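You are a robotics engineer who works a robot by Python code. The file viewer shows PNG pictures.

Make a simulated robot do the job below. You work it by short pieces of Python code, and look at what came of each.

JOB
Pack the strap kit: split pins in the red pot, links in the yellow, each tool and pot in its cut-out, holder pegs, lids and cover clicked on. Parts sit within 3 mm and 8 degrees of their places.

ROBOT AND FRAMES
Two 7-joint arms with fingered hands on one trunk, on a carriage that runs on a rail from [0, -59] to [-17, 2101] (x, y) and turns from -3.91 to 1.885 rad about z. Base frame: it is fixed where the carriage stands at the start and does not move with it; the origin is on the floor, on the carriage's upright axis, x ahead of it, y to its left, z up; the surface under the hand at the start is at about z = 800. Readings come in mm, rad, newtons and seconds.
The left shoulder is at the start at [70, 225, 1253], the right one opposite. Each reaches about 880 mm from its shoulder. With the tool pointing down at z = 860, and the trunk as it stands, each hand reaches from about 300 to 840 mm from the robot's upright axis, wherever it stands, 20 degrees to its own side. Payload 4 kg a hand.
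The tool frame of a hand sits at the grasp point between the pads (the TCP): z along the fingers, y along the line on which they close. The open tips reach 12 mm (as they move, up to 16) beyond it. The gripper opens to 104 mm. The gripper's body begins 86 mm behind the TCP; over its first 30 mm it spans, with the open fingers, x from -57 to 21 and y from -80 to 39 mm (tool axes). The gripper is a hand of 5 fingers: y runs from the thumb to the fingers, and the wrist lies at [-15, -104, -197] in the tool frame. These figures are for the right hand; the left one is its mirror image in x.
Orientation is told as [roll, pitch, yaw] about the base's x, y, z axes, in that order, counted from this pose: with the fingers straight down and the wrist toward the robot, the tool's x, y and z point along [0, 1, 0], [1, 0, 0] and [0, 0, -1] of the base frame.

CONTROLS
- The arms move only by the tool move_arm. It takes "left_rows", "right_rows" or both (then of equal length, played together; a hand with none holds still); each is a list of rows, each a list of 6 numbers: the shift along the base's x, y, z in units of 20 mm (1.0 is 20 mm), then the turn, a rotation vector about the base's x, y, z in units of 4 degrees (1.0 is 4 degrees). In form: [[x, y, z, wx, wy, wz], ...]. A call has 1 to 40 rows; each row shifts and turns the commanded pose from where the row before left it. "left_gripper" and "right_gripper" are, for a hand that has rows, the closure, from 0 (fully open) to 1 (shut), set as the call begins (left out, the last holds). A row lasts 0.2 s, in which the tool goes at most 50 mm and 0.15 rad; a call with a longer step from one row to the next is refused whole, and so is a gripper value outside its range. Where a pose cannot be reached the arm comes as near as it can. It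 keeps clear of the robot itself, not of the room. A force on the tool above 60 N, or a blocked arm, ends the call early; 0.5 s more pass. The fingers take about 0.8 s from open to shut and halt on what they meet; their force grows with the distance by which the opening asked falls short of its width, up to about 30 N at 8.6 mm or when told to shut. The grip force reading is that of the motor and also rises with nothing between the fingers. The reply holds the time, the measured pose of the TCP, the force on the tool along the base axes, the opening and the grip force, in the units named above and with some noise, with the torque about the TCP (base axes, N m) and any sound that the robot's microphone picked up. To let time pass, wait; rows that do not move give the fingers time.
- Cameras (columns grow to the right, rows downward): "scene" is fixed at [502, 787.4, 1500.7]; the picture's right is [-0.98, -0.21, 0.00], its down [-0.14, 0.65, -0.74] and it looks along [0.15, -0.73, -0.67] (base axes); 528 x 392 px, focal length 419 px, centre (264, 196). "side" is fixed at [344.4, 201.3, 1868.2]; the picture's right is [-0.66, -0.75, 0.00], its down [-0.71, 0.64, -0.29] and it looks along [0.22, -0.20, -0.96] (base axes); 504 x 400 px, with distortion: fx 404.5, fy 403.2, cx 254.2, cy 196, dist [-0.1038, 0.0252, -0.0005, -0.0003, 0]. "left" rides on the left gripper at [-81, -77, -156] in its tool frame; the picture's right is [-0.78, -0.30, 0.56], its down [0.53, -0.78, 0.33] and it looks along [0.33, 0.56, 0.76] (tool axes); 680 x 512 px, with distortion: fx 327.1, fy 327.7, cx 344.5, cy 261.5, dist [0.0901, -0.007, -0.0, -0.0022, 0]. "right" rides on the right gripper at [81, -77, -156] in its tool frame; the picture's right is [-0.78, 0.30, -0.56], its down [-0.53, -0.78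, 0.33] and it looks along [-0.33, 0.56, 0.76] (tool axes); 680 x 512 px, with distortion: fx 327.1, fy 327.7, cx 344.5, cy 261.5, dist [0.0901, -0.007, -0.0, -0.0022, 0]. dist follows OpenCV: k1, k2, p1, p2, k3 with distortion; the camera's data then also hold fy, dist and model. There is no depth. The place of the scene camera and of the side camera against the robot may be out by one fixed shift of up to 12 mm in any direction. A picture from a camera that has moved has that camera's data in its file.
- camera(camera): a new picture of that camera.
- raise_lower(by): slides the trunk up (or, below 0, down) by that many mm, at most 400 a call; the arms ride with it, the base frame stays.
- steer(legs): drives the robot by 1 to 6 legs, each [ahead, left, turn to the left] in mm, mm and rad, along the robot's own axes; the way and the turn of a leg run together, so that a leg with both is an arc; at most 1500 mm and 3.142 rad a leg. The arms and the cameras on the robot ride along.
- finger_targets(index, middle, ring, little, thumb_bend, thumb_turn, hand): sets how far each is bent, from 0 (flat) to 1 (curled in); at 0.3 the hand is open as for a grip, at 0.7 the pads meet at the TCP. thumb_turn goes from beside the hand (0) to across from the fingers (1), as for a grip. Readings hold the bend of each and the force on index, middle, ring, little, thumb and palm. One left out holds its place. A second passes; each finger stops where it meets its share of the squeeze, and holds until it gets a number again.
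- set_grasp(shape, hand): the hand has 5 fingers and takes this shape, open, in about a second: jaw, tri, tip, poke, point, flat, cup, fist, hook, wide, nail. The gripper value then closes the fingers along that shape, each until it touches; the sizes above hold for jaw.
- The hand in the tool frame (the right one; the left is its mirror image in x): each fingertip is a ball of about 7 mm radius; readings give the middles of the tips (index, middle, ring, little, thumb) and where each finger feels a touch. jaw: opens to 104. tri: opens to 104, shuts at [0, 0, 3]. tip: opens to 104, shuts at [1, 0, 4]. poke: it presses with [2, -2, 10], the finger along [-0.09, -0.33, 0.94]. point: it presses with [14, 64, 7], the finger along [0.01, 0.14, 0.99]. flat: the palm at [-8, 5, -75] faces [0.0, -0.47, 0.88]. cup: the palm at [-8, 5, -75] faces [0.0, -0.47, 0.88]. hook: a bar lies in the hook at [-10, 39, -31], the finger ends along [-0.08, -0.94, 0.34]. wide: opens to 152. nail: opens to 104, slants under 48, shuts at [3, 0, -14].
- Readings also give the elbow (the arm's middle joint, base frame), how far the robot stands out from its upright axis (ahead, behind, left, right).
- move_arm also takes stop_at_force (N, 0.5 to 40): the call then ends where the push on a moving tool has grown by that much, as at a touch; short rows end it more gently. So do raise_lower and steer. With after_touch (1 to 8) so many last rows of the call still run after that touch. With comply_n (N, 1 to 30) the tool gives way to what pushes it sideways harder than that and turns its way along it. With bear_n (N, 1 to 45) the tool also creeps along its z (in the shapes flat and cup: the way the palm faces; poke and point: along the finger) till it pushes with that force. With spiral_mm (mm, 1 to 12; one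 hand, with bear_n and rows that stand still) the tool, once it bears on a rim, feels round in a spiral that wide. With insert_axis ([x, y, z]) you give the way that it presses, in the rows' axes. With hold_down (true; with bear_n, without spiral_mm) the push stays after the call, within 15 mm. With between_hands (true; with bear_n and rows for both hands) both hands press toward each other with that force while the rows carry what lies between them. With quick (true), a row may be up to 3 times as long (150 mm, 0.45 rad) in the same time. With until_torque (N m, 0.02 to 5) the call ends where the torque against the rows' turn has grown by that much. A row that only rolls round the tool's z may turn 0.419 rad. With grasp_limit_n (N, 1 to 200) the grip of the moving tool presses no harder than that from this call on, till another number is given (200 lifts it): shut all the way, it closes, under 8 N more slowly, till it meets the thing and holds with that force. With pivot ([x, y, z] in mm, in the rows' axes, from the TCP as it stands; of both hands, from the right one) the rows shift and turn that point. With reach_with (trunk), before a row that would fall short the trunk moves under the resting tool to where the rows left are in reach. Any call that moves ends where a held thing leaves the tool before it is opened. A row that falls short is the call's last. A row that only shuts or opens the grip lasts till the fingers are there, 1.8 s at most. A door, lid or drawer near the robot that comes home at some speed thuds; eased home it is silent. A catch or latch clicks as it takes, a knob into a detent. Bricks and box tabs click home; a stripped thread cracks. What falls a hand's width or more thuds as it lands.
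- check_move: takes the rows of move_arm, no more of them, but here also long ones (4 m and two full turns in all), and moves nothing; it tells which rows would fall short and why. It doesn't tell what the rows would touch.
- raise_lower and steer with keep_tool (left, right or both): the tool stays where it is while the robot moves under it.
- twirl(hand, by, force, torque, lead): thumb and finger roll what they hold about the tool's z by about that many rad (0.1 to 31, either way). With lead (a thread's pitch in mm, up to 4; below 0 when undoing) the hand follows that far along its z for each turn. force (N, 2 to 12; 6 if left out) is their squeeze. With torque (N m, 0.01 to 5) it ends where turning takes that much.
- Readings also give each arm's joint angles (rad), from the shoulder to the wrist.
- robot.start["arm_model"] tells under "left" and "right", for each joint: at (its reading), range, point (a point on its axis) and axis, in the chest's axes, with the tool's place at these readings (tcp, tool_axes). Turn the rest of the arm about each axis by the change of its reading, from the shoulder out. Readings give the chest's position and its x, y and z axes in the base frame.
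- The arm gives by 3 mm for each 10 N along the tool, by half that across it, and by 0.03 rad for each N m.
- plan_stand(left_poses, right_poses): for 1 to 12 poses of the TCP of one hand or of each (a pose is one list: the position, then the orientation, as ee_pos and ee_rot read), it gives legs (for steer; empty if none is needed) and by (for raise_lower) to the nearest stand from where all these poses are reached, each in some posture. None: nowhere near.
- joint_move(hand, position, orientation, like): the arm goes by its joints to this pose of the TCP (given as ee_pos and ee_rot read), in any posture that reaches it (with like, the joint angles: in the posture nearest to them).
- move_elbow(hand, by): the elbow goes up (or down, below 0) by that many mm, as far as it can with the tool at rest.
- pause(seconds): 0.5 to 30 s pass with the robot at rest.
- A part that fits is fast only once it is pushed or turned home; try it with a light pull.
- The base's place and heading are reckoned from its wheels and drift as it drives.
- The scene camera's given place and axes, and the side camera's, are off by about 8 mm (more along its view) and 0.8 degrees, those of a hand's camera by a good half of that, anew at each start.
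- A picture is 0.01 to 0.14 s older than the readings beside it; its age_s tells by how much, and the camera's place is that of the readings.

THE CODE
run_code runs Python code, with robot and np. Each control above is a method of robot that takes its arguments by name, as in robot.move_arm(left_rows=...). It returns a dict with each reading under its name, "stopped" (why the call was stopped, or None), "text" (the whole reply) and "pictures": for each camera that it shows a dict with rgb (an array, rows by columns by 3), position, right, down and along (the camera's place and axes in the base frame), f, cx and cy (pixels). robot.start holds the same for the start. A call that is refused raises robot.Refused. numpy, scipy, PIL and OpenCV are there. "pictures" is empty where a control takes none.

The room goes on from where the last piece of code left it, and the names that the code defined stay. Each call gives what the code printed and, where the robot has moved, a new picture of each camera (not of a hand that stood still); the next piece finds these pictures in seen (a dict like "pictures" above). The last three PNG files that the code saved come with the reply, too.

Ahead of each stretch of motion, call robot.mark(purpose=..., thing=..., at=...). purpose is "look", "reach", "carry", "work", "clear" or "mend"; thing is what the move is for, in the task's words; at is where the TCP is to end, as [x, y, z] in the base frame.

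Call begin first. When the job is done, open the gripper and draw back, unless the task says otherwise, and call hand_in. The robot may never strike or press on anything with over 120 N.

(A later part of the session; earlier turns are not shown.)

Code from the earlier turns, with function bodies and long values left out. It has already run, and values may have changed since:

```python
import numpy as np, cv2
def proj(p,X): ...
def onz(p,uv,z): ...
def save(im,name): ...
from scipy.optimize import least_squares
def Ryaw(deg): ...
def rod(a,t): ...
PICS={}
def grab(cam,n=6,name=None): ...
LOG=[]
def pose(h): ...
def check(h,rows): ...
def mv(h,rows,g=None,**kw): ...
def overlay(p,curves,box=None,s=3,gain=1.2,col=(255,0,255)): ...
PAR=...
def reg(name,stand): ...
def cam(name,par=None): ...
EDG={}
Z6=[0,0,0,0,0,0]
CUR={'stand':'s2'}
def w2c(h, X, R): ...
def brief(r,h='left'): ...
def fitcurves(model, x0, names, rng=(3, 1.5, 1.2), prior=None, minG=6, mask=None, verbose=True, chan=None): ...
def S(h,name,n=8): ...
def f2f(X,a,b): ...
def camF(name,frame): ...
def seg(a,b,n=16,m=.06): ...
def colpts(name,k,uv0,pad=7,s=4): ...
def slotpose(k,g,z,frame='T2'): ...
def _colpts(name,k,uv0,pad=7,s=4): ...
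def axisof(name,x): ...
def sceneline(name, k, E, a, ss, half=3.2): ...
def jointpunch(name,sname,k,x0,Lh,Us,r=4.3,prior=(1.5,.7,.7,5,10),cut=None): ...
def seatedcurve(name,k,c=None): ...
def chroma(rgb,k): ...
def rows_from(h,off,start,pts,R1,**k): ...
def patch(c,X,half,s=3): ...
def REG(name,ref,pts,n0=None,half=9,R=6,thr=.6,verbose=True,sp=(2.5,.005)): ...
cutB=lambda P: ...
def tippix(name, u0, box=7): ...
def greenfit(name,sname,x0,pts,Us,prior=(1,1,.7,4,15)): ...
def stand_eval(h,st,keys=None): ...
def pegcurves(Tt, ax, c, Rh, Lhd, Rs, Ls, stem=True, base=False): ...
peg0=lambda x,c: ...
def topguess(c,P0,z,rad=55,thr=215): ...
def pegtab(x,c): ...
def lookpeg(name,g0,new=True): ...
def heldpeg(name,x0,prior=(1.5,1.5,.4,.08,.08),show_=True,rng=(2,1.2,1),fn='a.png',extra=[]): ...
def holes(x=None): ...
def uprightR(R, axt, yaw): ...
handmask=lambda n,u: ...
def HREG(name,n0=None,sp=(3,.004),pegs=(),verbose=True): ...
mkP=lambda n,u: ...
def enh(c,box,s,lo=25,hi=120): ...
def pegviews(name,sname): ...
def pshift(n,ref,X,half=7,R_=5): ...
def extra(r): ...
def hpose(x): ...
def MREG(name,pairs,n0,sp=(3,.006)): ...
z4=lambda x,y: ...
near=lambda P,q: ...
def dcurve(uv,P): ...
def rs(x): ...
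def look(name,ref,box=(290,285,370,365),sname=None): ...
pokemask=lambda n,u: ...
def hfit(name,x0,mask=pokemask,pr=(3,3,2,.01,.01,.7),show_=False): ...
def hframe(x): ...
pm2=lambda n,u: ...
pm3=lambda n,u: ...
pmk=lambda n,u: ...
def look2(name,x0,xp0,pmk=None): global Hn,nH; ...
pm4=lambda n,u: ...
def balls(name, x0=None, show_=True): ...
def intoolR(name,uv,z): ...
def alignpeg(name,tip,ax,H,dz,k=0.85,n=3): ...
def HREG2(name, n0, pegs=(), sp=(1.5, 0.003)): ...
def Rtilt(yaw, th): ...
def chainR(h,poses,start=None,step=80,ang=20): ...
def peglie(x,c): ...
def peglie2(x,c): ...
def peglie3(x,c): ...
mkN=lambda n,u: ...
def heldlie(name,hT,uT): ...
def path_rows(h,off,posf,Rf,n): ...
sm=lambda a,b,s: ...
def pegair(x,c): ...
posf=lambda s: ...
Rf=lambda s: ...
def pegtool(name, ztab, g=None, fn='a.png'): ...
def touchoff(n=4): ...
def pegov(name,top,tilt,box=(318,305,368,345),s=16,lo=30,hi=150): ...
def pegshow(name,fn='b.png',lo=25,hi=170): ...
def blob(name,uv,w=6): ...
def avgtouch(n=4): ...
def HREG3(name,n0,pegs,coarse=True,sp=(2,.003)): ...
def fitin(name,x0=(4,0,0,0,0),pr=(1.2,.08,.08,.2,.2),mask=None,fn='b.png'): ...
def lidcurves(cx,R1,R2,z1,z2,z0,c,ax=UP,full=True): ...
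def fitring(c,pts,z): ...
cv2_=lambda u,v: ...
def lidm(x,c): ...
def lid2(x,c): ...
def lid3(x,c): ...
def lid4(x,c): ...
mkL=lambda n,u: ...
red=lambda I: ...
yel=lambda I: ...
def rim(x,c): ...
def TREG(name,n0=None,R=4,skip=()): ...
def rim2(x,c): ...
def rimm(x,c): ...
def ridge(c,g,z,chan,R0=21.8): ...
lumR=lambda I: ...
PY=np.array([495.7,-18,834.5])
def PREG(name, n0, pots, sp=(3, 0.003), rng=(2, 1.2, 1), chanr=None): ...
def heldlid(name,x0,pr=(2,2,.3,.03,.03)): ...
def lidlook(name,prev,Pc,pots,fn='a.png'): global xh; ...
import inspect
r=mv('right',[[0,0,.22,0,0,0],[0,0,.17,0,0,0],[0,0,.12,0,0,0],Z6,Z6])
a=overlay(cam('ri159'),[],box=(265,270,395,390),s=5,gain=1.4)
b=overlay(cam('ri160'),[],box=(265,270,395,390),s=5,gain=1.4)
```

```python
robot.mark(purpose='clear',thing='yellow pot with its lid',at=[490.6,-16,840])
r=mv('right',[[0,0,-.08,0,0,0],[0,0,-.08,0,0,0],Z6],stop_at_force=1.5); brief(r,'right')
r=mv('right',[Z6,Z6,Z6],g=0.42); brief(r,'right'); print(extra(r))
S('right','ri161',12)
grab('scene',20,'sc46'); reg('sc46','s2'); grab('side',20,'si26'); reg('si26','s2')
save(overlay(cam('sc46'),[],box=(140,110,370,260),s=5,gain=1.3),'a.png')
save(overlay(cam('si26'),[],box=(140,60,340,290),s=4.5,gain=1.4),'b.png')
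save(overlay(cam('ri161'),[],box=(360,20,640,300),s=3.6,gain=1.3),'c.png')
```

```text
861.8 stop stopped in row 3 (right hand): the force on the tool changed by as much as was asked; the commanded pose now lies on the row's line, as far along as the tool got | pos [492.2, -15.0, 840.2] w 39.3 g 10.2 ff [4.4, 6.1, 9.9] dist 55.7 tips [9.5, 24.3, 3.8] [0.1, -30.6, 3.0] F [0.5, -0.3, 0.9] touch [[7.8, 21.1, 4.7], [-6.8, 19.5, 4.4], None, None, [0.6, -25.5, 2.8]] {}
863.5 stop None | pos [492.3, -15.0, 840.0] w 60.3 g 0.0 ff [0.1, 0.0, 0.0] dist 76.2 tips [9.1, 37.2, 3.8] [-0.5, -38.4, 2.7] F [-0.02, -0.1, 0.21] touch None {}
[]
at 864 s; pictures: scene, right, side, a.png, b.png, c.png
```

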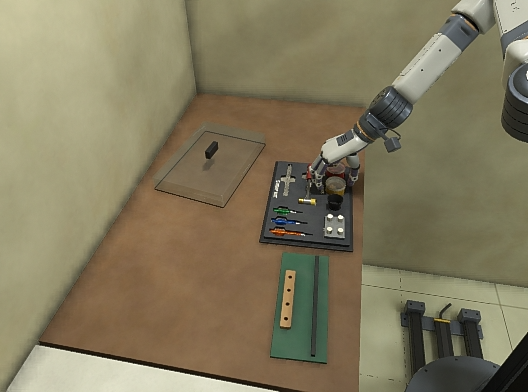

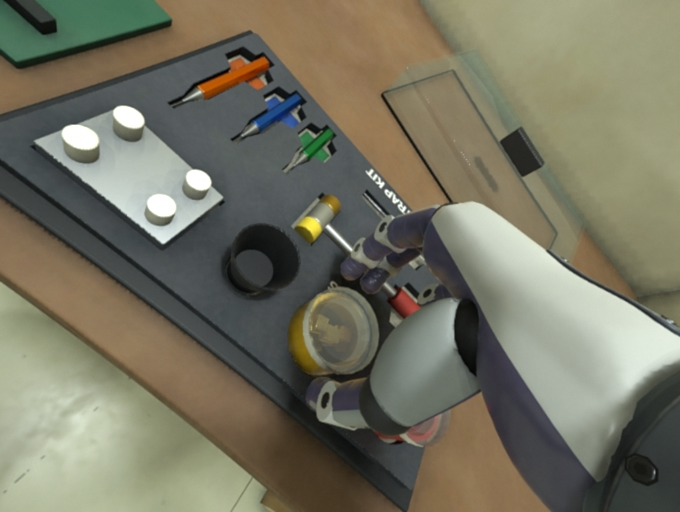

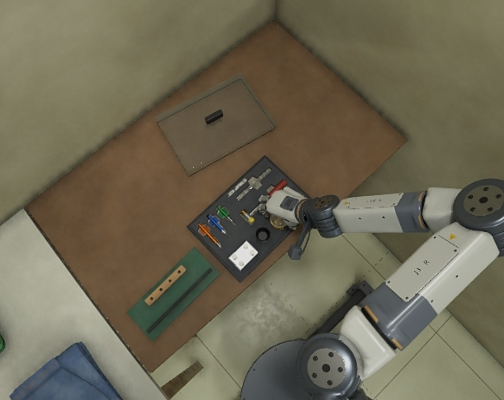

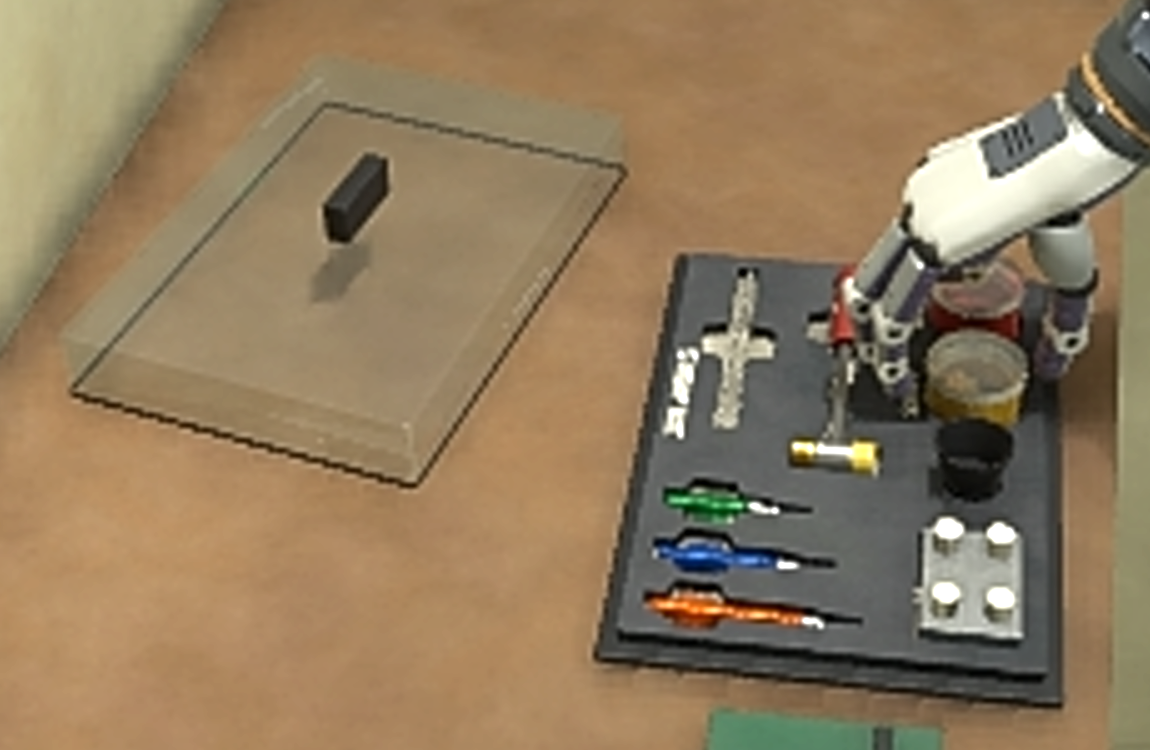

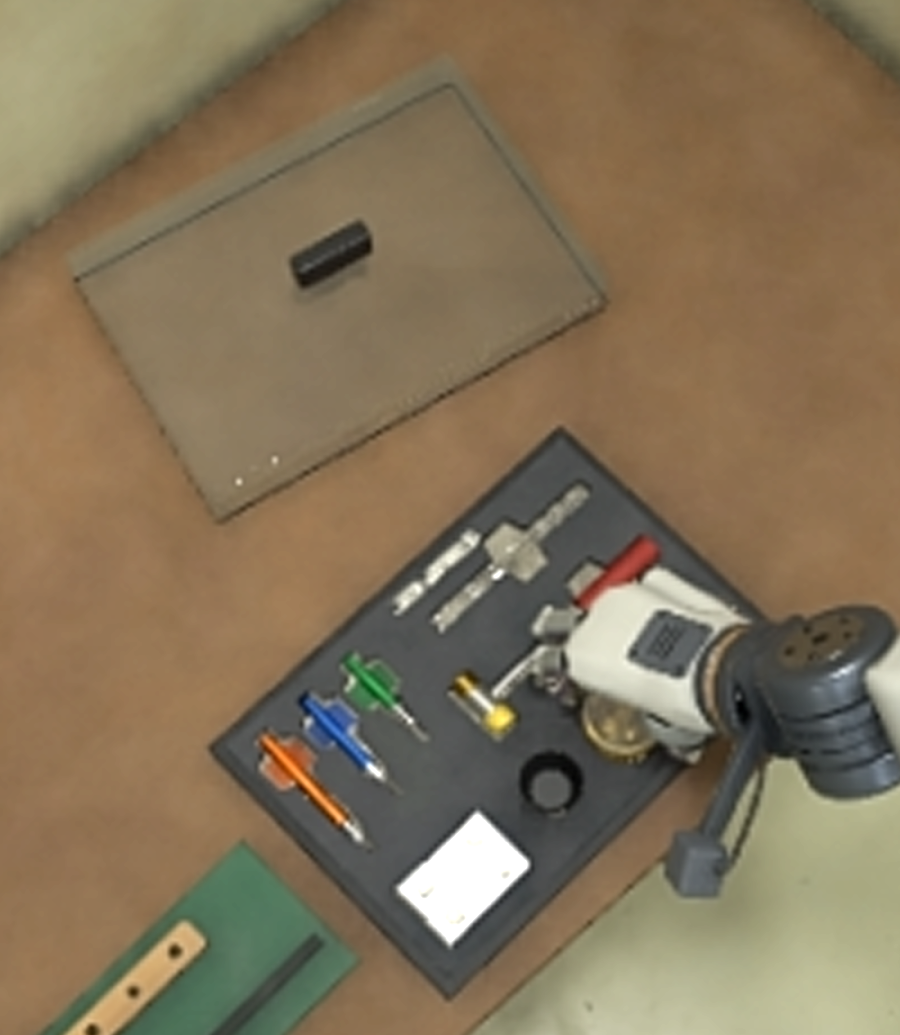

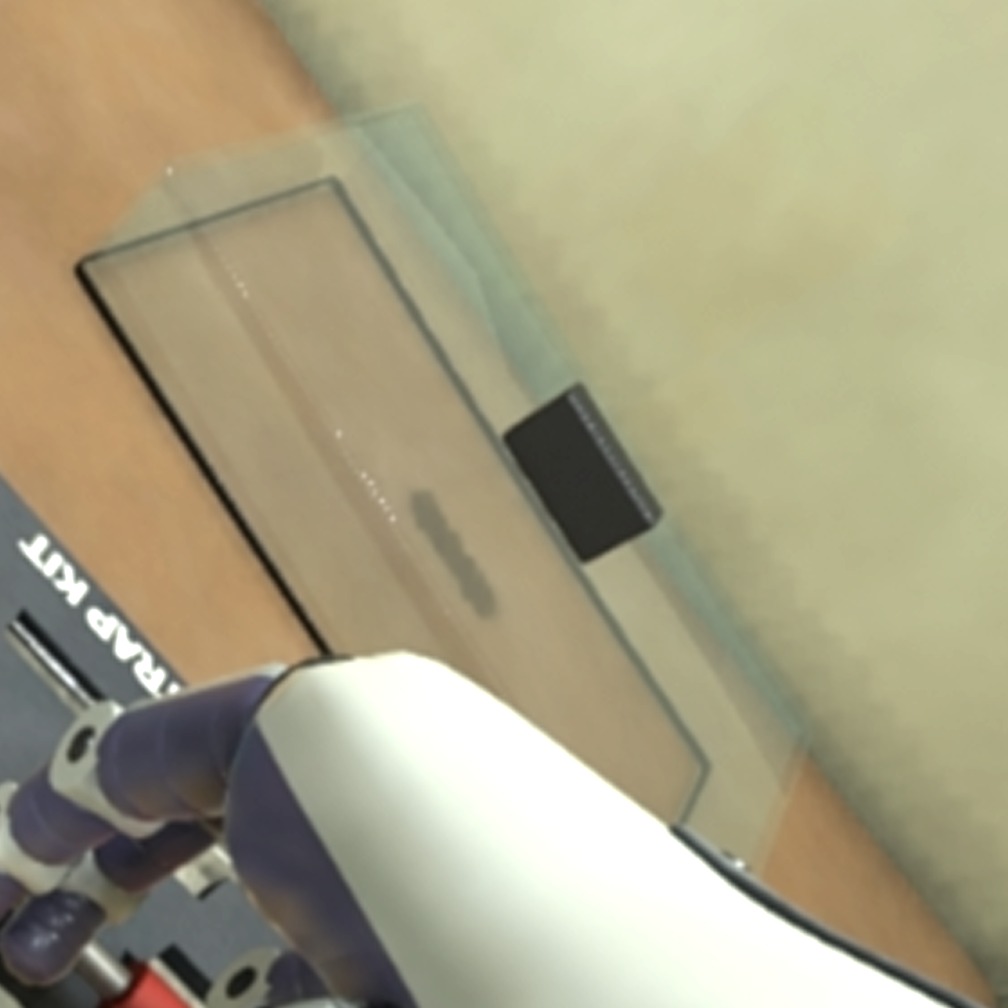

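```python
PREG('ri161',PAR['n_ri157'],[(PY,True)],sp=(.3,.001))
HREG3('ri161',PAR['n_ri157'],('fr','fl','nl','nr'),coarse=False); print(PAR['n_ri161'].round(4))
cs=cam('sc46'); ci=cam('si26'); cr=camF('ri161','s2')
def px(p,o,s): return np.array(p,float)/s+o
# corner order: near-left(+y,-x), far-left, far-right, near-right
obs=[(cs,0,0,px((415,486),(140,110),5)),(cs,1,0,px((72,394),(140,110),5)),(cs,2,0,px((325,105),(140,110),5)),(cs,3,0,px((625,170),(140,110),5)),
(cs,0,1,px((408,422),(140,110),5)),(cs,1,1,px((62,335),(140,110),5)),(cs,2,1,px((320,58),(140,110),5)),(cs,3,1,px((620,117),(140,110),5)),
(ci,0,0,px((222,520),(140,60),4.5)),(ci,1,0,px((75,280),(140,60),4.5)),(ci,2,0,px((453,85),(140,60),4.5)),(ci,3,0,px((607,300),(140,60),4.5)),(ci,1,1,px((66,262),(140,60),4.5)),(ci,2,1,px((445,57),(140,60),4.5))]
obr=[(cr,0,0,px((77,267),(360,20),3.6)),(cr,1,0,px((335,180),(360,20),3.6)),(cr,2,0,px((708,768),(360,20),3.6)),(cr,0,1,px((169,168),(360,20),3.6)),(cr,1,1,px((418,100),(360,20),3.6)),(cr,2,1,px((811,737),(360,20),3.6))]
SG=np.array([[-1,1],[1,1],[1,-1],[-1,-1]])
def cvcorner(x,i,top,z0=802.5):
    Rm=rod(np.array([0,0,1.]),np.radians(x[2])); return np.r_[x[:2],z0]+Rm@np.array([SG[i,0]*x[3]/2,SG[i,1]*x[4]/2,top*x[5]])
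for O in (obs,obr,obs+obr):
    s=least_squares(lambda x:np.concatenate([proj(c_,cvcorner(x,i,tp)[None])[0]-u for c_,i,tp,u in O]),[830,-77,-10,195,290,38]); print(s.x.round(1),np.abs(s.fun).max().round(1))
    if O is obs: XC0=s.x.copy()
```

```text
fit [2.0, 0.3, -0.0, 0.0, -0.0, -0.0] n 33 med 0.16
ri161 [-1.8327, -4.2044, 5.5024, 0.0001, -0.0, 0.0003]
fit [-2.07, -1.53, 3.58, 0.0, -0.0, -0.02] n 57 med 0.07
[ 2.1922e+00 -2.2729e+00  1.9170e+00 -1.1000e-03  1.0000e-03  1.7100e-02]
[827.9 -74.1  -9.4 193.4 284.   37.6] 1.3
[828.8 -64.   -9.2 190.3 283.4  36.7] 1.8
[827.4 -66.6  -9.1 192.6 284.9  38. ] 3.9
at 864 s; pictures: none, as the robot has not moved
```

```python
save(overlay(cam('ri156'),[],box=(0,30,300,260),s=4,gain=1.7),'a.png')
save(overlay(cam('ri156'),[],box=(200,330,440,512),s=4.5,gain=2.0),'b.png')
save(overlay(cam('ri146'),[],s=1.8,gain=1.6),'c.png')
```

```text
at 864 s; pictures: a.png, b.png, c.png
```

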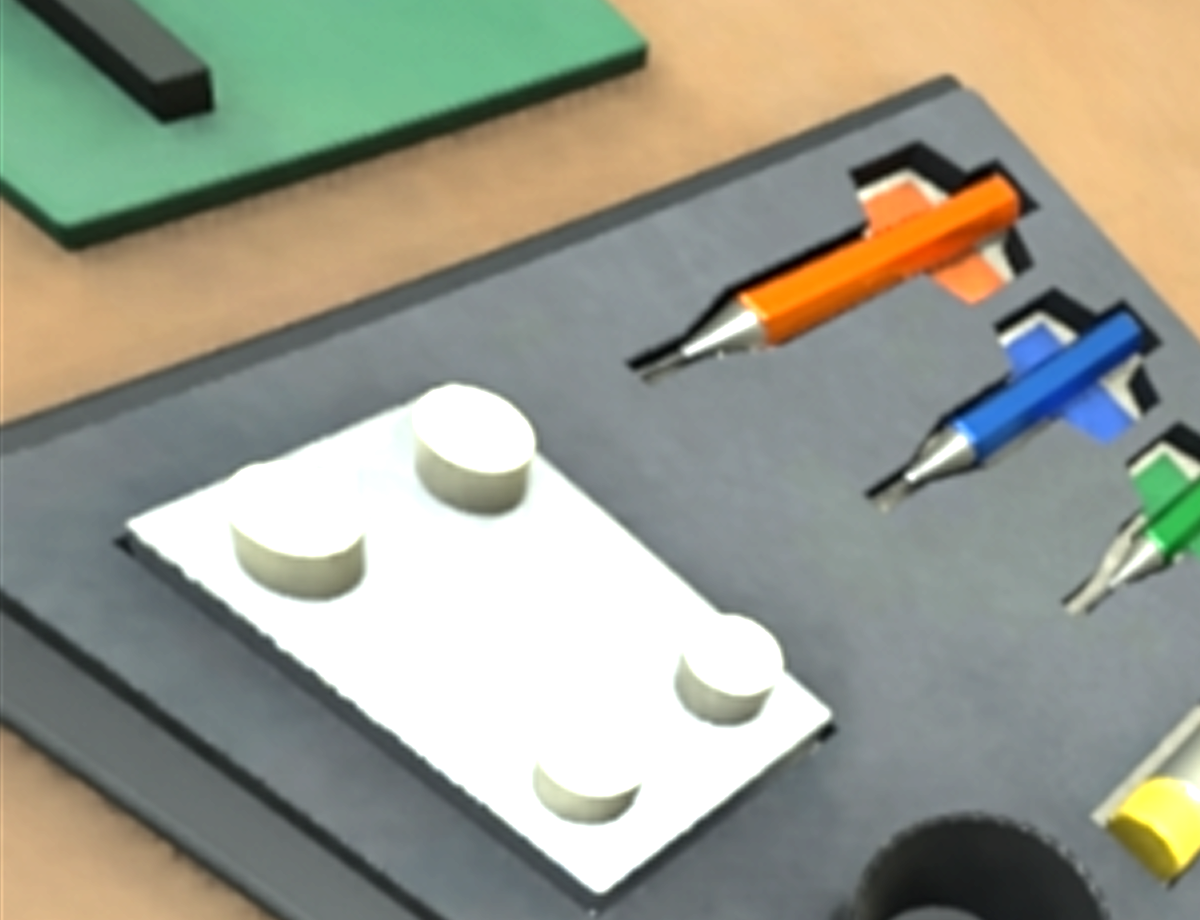

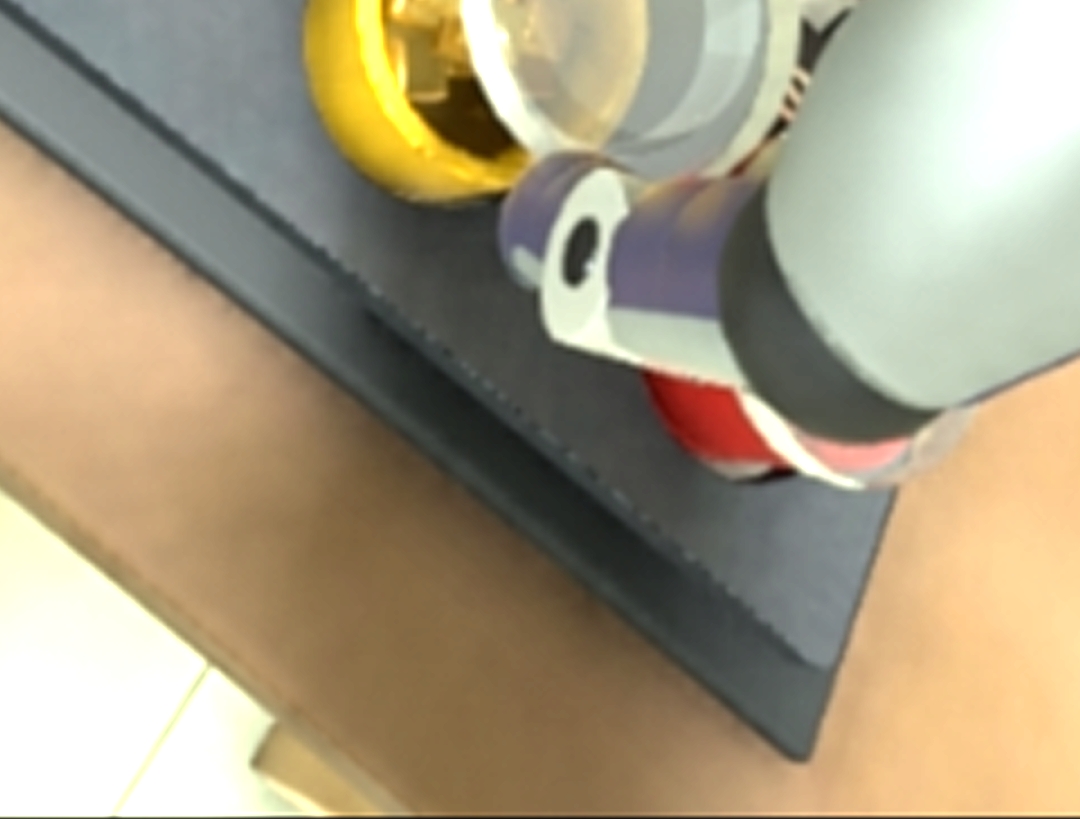

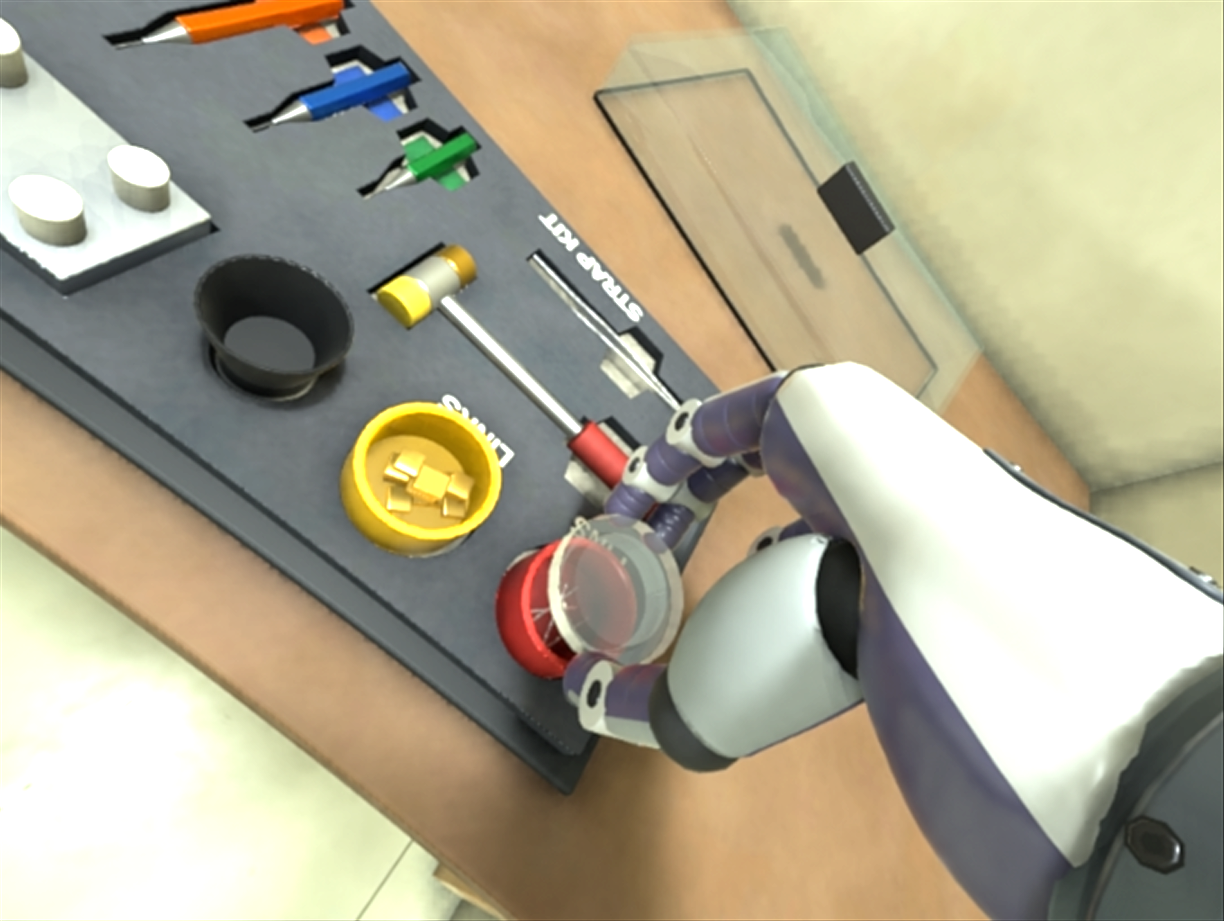

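```python
c=cam('ri156')
print(onz(c,np.array([[242.5,52],[383.3,478.4]]),818).round(1), onz(c,np.array([[377.8,496.7],[237,48.5]]),808.5).round(1))
print(onz(cs,np.array([px((620,632),(140,110),5),px((1047,672),(140,110),5),px((690,258),(140,110),5)]),818).round(1))
print(onz(cs,np.array([px((597,655),(140,110),5),px((1062,702),(140,110),5),px((680,254),(140,110),5)]),808.5).round(1))
print(onz(ci,np.array([px((208,747),(140,60),4.5),px((450,998),(140,60),4.5),px((560,428),(140,60),4.5)]),808.5).round(1))
print([ (n,PICS[n]['stand']) for n in PICS if n in EDG and PICS[n].get('stand')=='T2'])
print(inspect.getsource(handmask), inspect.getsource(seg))
```

```text
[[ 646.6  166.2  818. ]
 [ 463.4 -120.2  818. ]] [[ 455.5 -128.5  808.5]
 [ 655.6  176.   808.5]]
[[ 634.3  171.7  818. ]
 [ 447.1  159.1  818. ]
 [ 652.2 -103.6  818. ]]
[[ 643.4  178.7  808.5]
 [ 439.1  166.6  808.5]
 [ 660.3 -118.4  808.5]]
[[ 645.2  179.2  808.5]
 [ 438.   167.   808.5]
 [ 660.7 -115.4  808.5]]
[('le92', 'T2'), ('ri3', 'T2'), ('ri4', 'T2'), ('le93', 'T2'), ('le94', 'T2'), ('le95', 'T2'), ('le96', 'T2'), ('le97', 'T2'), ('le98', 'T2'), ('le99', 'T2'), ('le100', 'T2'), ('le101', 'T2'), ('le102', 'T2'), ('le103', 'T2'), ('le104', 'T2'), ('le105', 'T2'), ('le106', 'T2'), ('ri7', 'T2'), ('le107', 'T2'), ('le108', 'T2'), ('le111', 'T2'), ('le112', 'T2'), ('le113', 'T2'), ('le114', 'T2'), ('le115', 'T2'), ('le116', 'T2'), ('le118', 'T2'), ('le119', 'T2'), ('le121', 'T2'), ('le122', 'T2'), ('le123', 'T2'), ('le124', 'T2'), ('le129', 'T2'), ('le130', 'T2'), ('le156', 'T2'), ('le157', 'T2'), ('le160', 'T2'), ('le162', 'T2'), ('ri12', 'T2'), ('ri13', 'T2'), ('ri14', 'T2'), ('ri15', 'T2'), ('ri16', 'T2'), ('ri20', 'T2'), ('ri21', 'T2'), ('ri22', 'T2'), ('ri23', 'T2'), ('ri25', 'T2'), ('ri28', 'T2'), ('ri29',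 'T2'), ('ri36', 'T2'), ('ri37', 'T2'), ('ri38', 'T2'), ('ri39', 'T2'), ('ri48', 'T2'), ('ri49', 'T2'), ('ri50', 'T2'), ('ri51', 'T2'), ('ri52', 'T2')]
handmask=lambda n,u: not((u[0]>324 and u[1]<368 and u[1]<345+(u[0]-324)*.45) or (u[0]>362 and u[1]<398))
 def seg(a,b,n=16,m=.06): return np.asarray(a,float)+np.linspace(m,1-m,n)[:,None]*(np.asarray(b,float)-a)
at 864 s; pictures: none, as the robot has not moved
```

```python
def rect(cx,cy,yaw,W,L,z):
    Rm=rod(np.array([0,0,1.]),np.radians(yaw)); return [np.array([cx,cy,z])+Rm@np.array([sx*W/2,sy*L/2,0]) for sx,sy in SG]
def hidden_by_box(P,cp,cx,cy,yaw,W,L,z0,z1):
    Rm=rod(np.array([0,0,1.]),np.radians(yaw)); a=(P-[cx,cy,0])@Rm; b=(cp-np.array([cx,cy,0]))@Rm; d=b-a
    lo=np.array([-W/2,-L/2,z0]); hi=np.array([W/2,L/2,z1]); t1=(lo-a)/d; t2=(hi-a)/d
    tn=np.minimum(t1,t2).max(1); tf=np.maximum(t1,t2).min(1); return (tn<tf)&(tf>1e-3)
def traymodel(ps,dm,c,n=30):
    cx,cy,yaw=ps[:3]; dz=ps[3] if len(ps)>3 else 0; Wf,Lf,Wb,Lb,zb=dm; zb=zb+dz; zf=818+dz; cp=c['position']; out=[]
    ft=rect(cx,cy,yaw,Wf,Lf,zf); fb=rect(cx,cy,yaw,Wf,Lf,zb); bt=rect(cx,cy,yaw,Wb,Lb,zb); bb=rect(cx,cy,yaw,Wb,Lb,802.5+dz)
    for i in range(4):
        j=(i+1)%4; m=(ft[i]+ft[j])/2; nn=m-[cx,cy,zf]; nn/=np.linalg.norm(nn); v=cp-m; vis=v@nn/v[2]; sc=np.linalg.norm(v)/c['f']
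        out.append((seg(ft[i],ft[j],n,.03),0,np.full(n,True)))
        out.append((seg(fb[i],fb[j],n,.03),0,np.full(n,vis*9/sc>2.5)))
        P=seg(bt[i],bt[j],n,.03); out.append((P,0,~hidden_by_box(P,cp,cx,cy,yaw,Wf+5*sc,Lf+5*sc,zb,zf)&(vis<0)))
        out.append((seg(bb[i],bb[j],n,.03),0,np.full(n,vis>0)))
    return out
from matplotlib.path import Path as MPath
HP=MPath([(300,375),(330,365),(335,255),(375,210),(440,195),(490,195),(680,315),(680,512),(560,512),(480,395),(455,450),(360,450),(300,420)])
rmask=lambda u: not HP.contains_point(u)
def tmask(n,u):
    if n=='sc46': return not(u[0]>300 and u[1]<190)
    if n=='si26': return not(u[0]>268 and u[1]>186 and u[1]<262)
    return rmask(u)
print([n for n in PICS if n.startswith('ri') and PICS[n]['stand']=='T2' and n not in EDG][-60:])
```

```text
Traceback (most recent call last):
  File "code501", line 17, in <module>
    from matplotlib.path import Path as MPath
ModuleNotFoundError: No module named 'matplotlib'
at 864 s; pictures: none, as the robot has not moved
```

```python
HP=np.array([(300,375),(330,365),(335,255),(375,210),(440,195),(490,195),(680,315),(680,512),(560,512),(480,395),(455,450),(360,450),(300,420)],np.float32)
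rmask=lambda u: cv2.pointPolygonTest(HP,(float(u[0]),float(u[1])),False)<0
def tmask(n,u):
    if n=='sc46': return not(u[0]>300 and u[1]<190)
    if n=='si26': return not(u[0]>268 and u[1]>186 and u[1]<262)
    return rmask(u)
nm=['sc46','si26','ri156','ri157','ri146']
x0=np.r_[191,280,207,297,808.5, 550,26,3.3,0, 550,26,3.3,0, 555,23,1.87,0, 555,23,1.87,0, 555,23,1.87,0]
def mdl(x,c):
    k=nm.index(c['name']); return traymodel(x[5+4*k:9+4*k],x[:5],c)
pr=[5,5,5,5,2]+[5,5,1,.3]*2+[5,5,1,1.5]*3
xt=fitcurves(mdl,x0,nm,prior=pr,mask=tmask,rng=(3,2,1.2,1),minG=3)
def vis(cv): return [m[0][m[2]] for m in cv if m[2].sum()>1]
save(overlay(cam('ri156'),vis(mdl(xt,cam('ri156'))),s=2,gain=1.7),'a.png')
save(overlay(cs,vis(mdl(xt,cs)),box=(250,150,370,260),s=8,gain=1.7),'b.png')
save(overlay(ci,vis(mdl(xt,ci)),box=(180,148,320,290),s=7,gain=1.7),'c.png')
```

```text
fit [195.75, 288.09, 212.85, 303.82, 810.61, 551.36, 3.7, 3.26, -19.58, 553.47, 23.44, 3.47, 0.03, 557.31, 21.86, 1.71, -3.17, 557.6, 22.0, 1.63, -3.66, 557.75, 22.52, 1.59, -4.02] n 706 med 0.14
at 864 s; pictures: a.png, b.png, c.png
```

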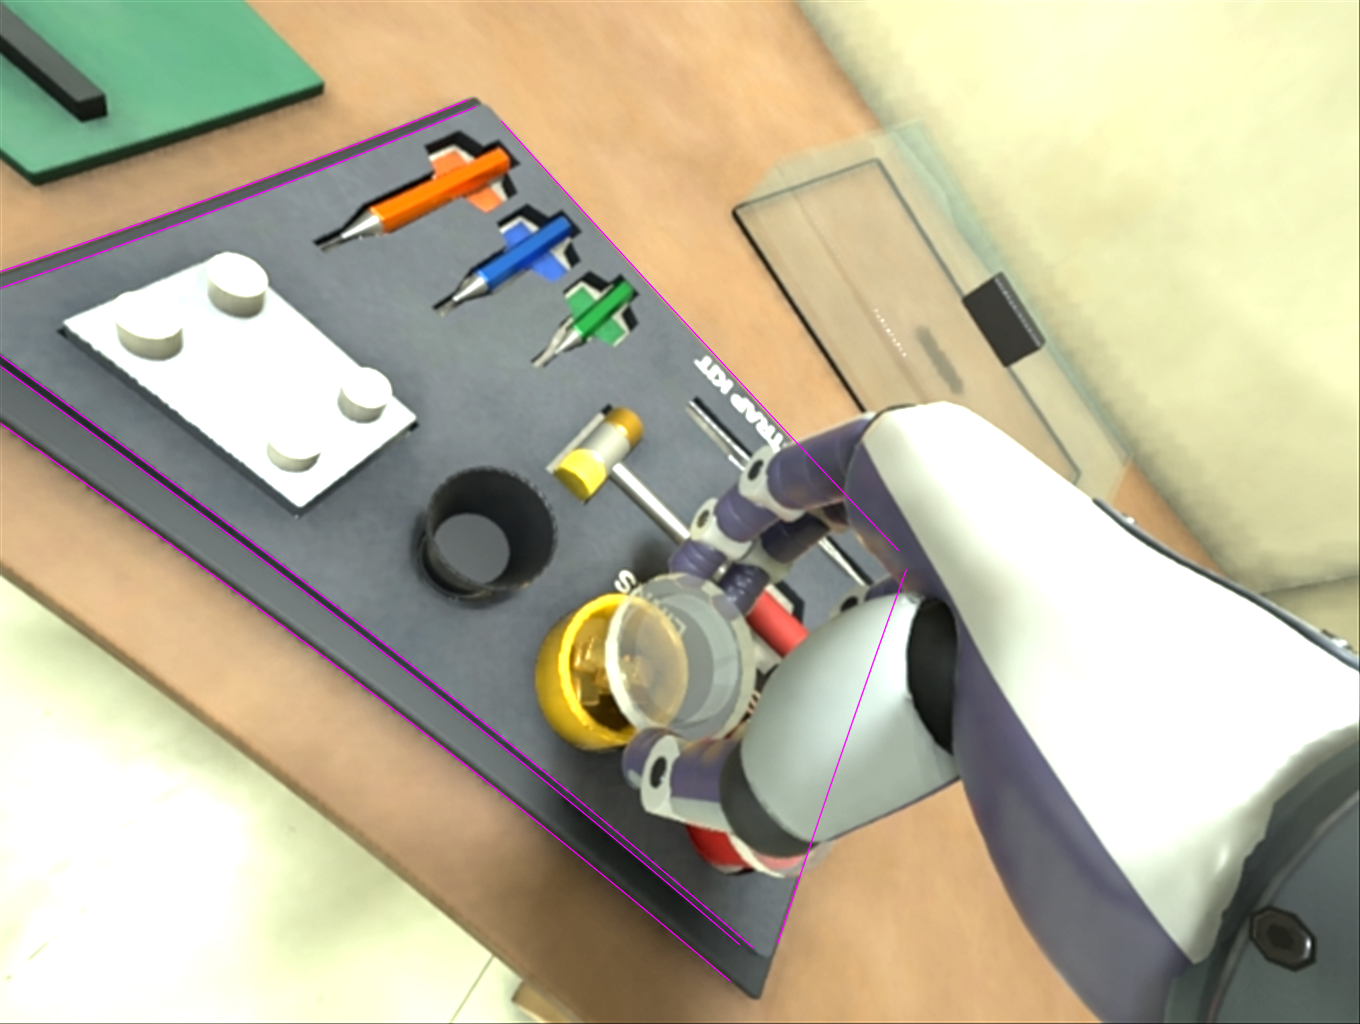

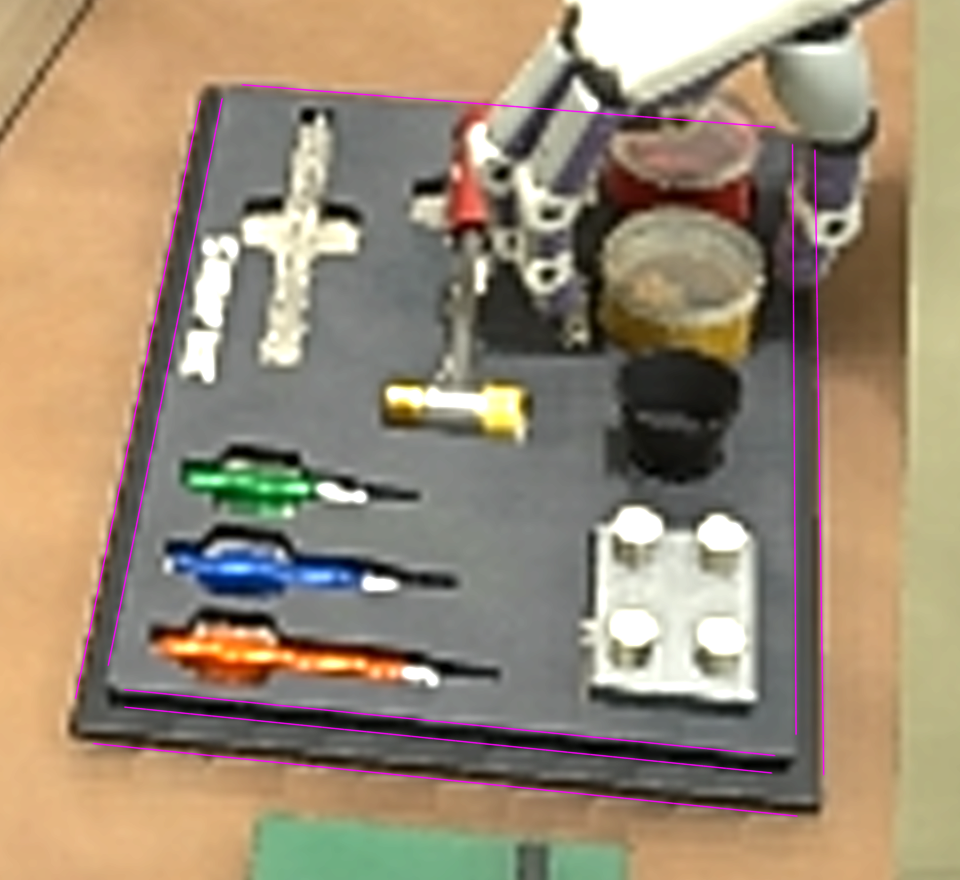

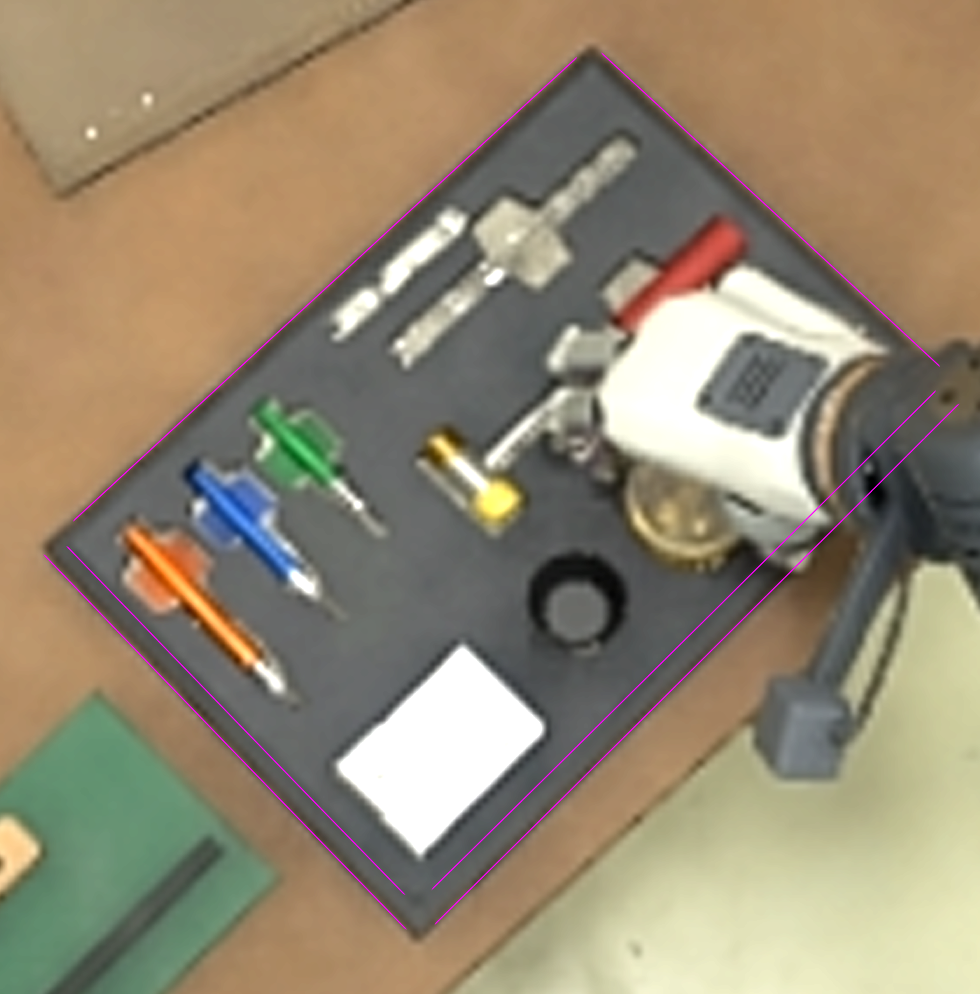

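```python
HPL=np.c_[689-HP[:,0],HP[:,1]].astype(np.float32)
lmask=lambda u: cv2.pointPolygonTest(HPL,(float(u[0]),float(u[1])),False)<0
def hmask(n,u): return rmask(u) if PICS[n]['cam']=='right' else lmask(u)
nm=[n for n in PICS if n in EDG and PICS[n].get('stand')=='T2']
nm=nm[::2]
def mdl(x,c): return traymodel(x[5:8],x[:5],c,n=24)
xt=fitcurves(mdl,[189,280,207,297,808.5,555.5,23,1.8],nm,prior=[5,5,5,5,2,5,5,1],mask=hmask,rng=(3,2,1.2,1),minG=4)
ims=[cv2.resize(overlay(cam(n),vis(mdl(xt,cam(n))),s=1.5,gain=1.6),(900,678)) for n in (nm[1],nm[8],nm[-6],nm[-1])]
save(np.vstack([np.hstack(ims[:2]),np.hstack(ims[2:])]),'a.png')
```

```text
fit [189.99, 280.29, 207.37, 297.74, 809.47, 554.12, 22.39, 1.9] n 1954 med 0.27
at 864 s; pictures: a.png
```

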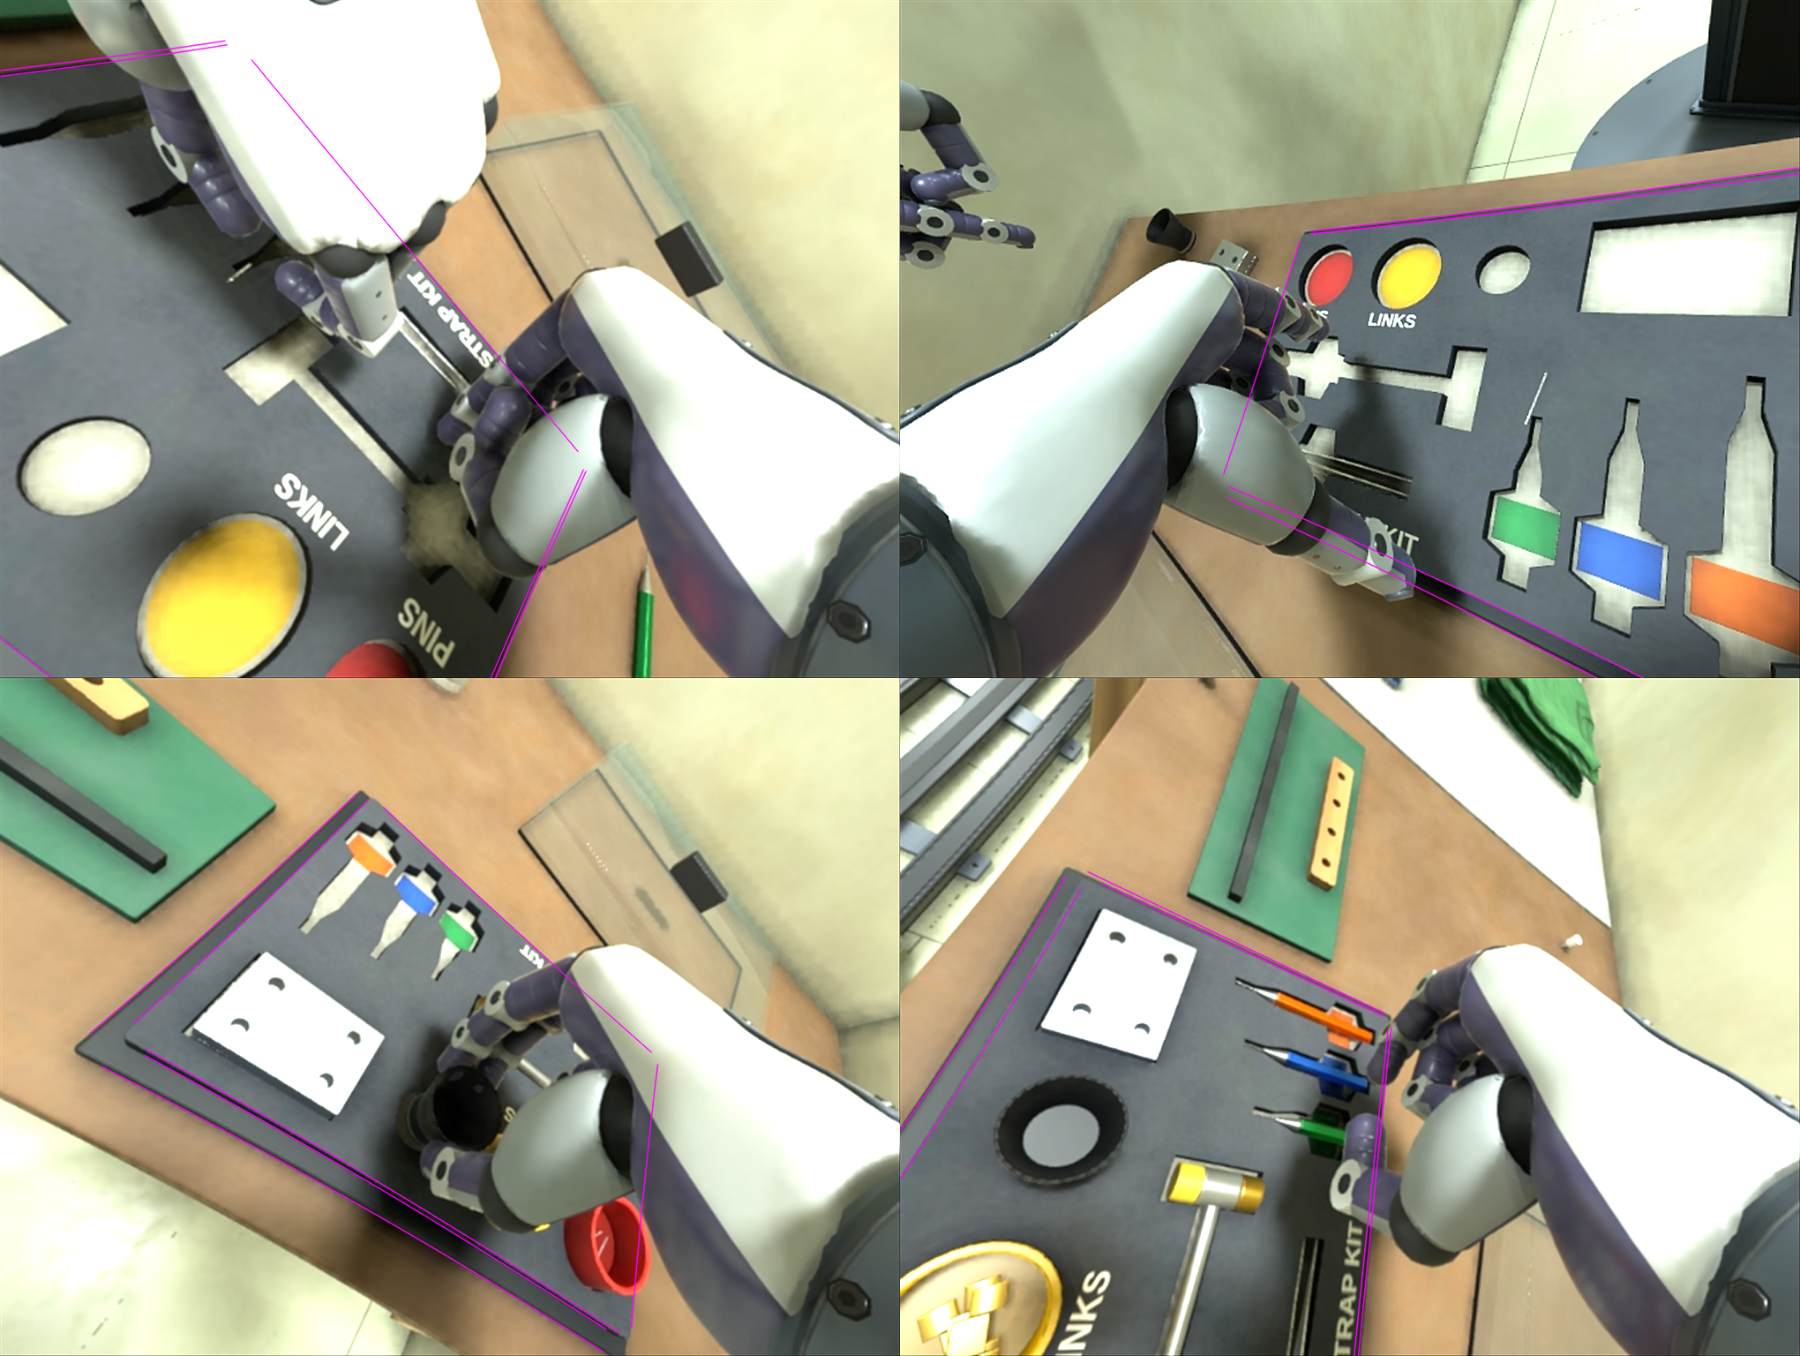

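```python
XT=xt.copy()
def covcurves(T,Rm,dm,c,n=30,handle=True,top=True):
    # T: centre of the rim's underside, Rm columns: short axis, long axis, up
    W,L,H,hw,hl,hh=dm; cp=c['position']; out=[]
    def rc(W_,L_,z): return [T+Rm@np.array([sx*W_/2,sy*L_/2,z]) for sx,sy in SG]
    def box(W_,L_,z0,z1,n):
        b=rc(W_,L_,z0); t_=rc(W_,L_,z1); o=[]; vs=[]
        for i in range(4):
            j=(i+1)%4; m=(b[i]+b[j])/2; nn=m-T-Rm[:,2]*z0; vs.append((cp-m)@nn>0)
        for i in range(4):
            j=(i+1)%4
            o.append((seg(b[i],b[j],n,.08),0,np.full(n,vs[i]))); o.append((seg(t_[i],t_[j],n,.08),0,np.full(n,not vs[i])))
            o.append((seg(b[i],t_[i],max(4,n//3),.15),0,np.full(max(4,n//3),vs[i]!=vs[i-1])))
        return o
    if top: out+=box(W,L,0,H,n)
    if handle: out+=box(hw,hl,H,H+hh,10)
    return out
def cvT(x,z=802.5): return np.r_[x[:2],z],rod(np.array([0,0,1.]),np.radians(x[2]))
DM=[196,287,38,12,52,25]
cr=camF('ri161','s2'); cr['name']='ri161'
for c_,x_,bx,s_,fn in ((cs,XC0,(145,115,275,215),8,'a.png'),(ci,XC0,(150,65,280,180),8,'b.png'),(cr,[828.8,-64,-9.2],(370,35,600,270),4.5,'c.png')):
    save(overlay(c_,vis(covcurves(*cvT(x_),DM,c_)),box=bx,s=s_,gain=1.4),fn)
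CUR['stand']='s2'
Pk,Rk=w2c('right',[828,-71,856],Ryaw(-9.3)); Pp,Rp=w2c('right',f2f([554,22.4,863],'T2','s2'),Ryaw(3.4)); print(Pk.round(1),Pp.round(1))
p0,R0_=pose('right')
rows,idx=chainR('right',[(p0+[0,0,45],R0_),(p0+[120,-15,70],R0_),(Pk+[0,0,40],Rk),(Pk,Rk),(Pk+[0,0,60],Rk),(Pp+[0,0,55],Rp),(Pp,Rp)]); print(idx,check('right',rows))
```

```text
[826.3 -75.4 854.8] [548.4  22.5 861.7]
[1, 3, 6, 7, 8, 12, 13] every row is in reach
right fingertips at the last pose, as now bent (base frame): [[584.0, 33.0, 858.0], [585.0, 16.0, 858.0], [542.0, -3.0, 918.0], [542.0, -14.0, 924.0], [510.0, 20.0, 859.0]]
at 864 s; pictures: scene, side, a.png, b.png, c.png
```

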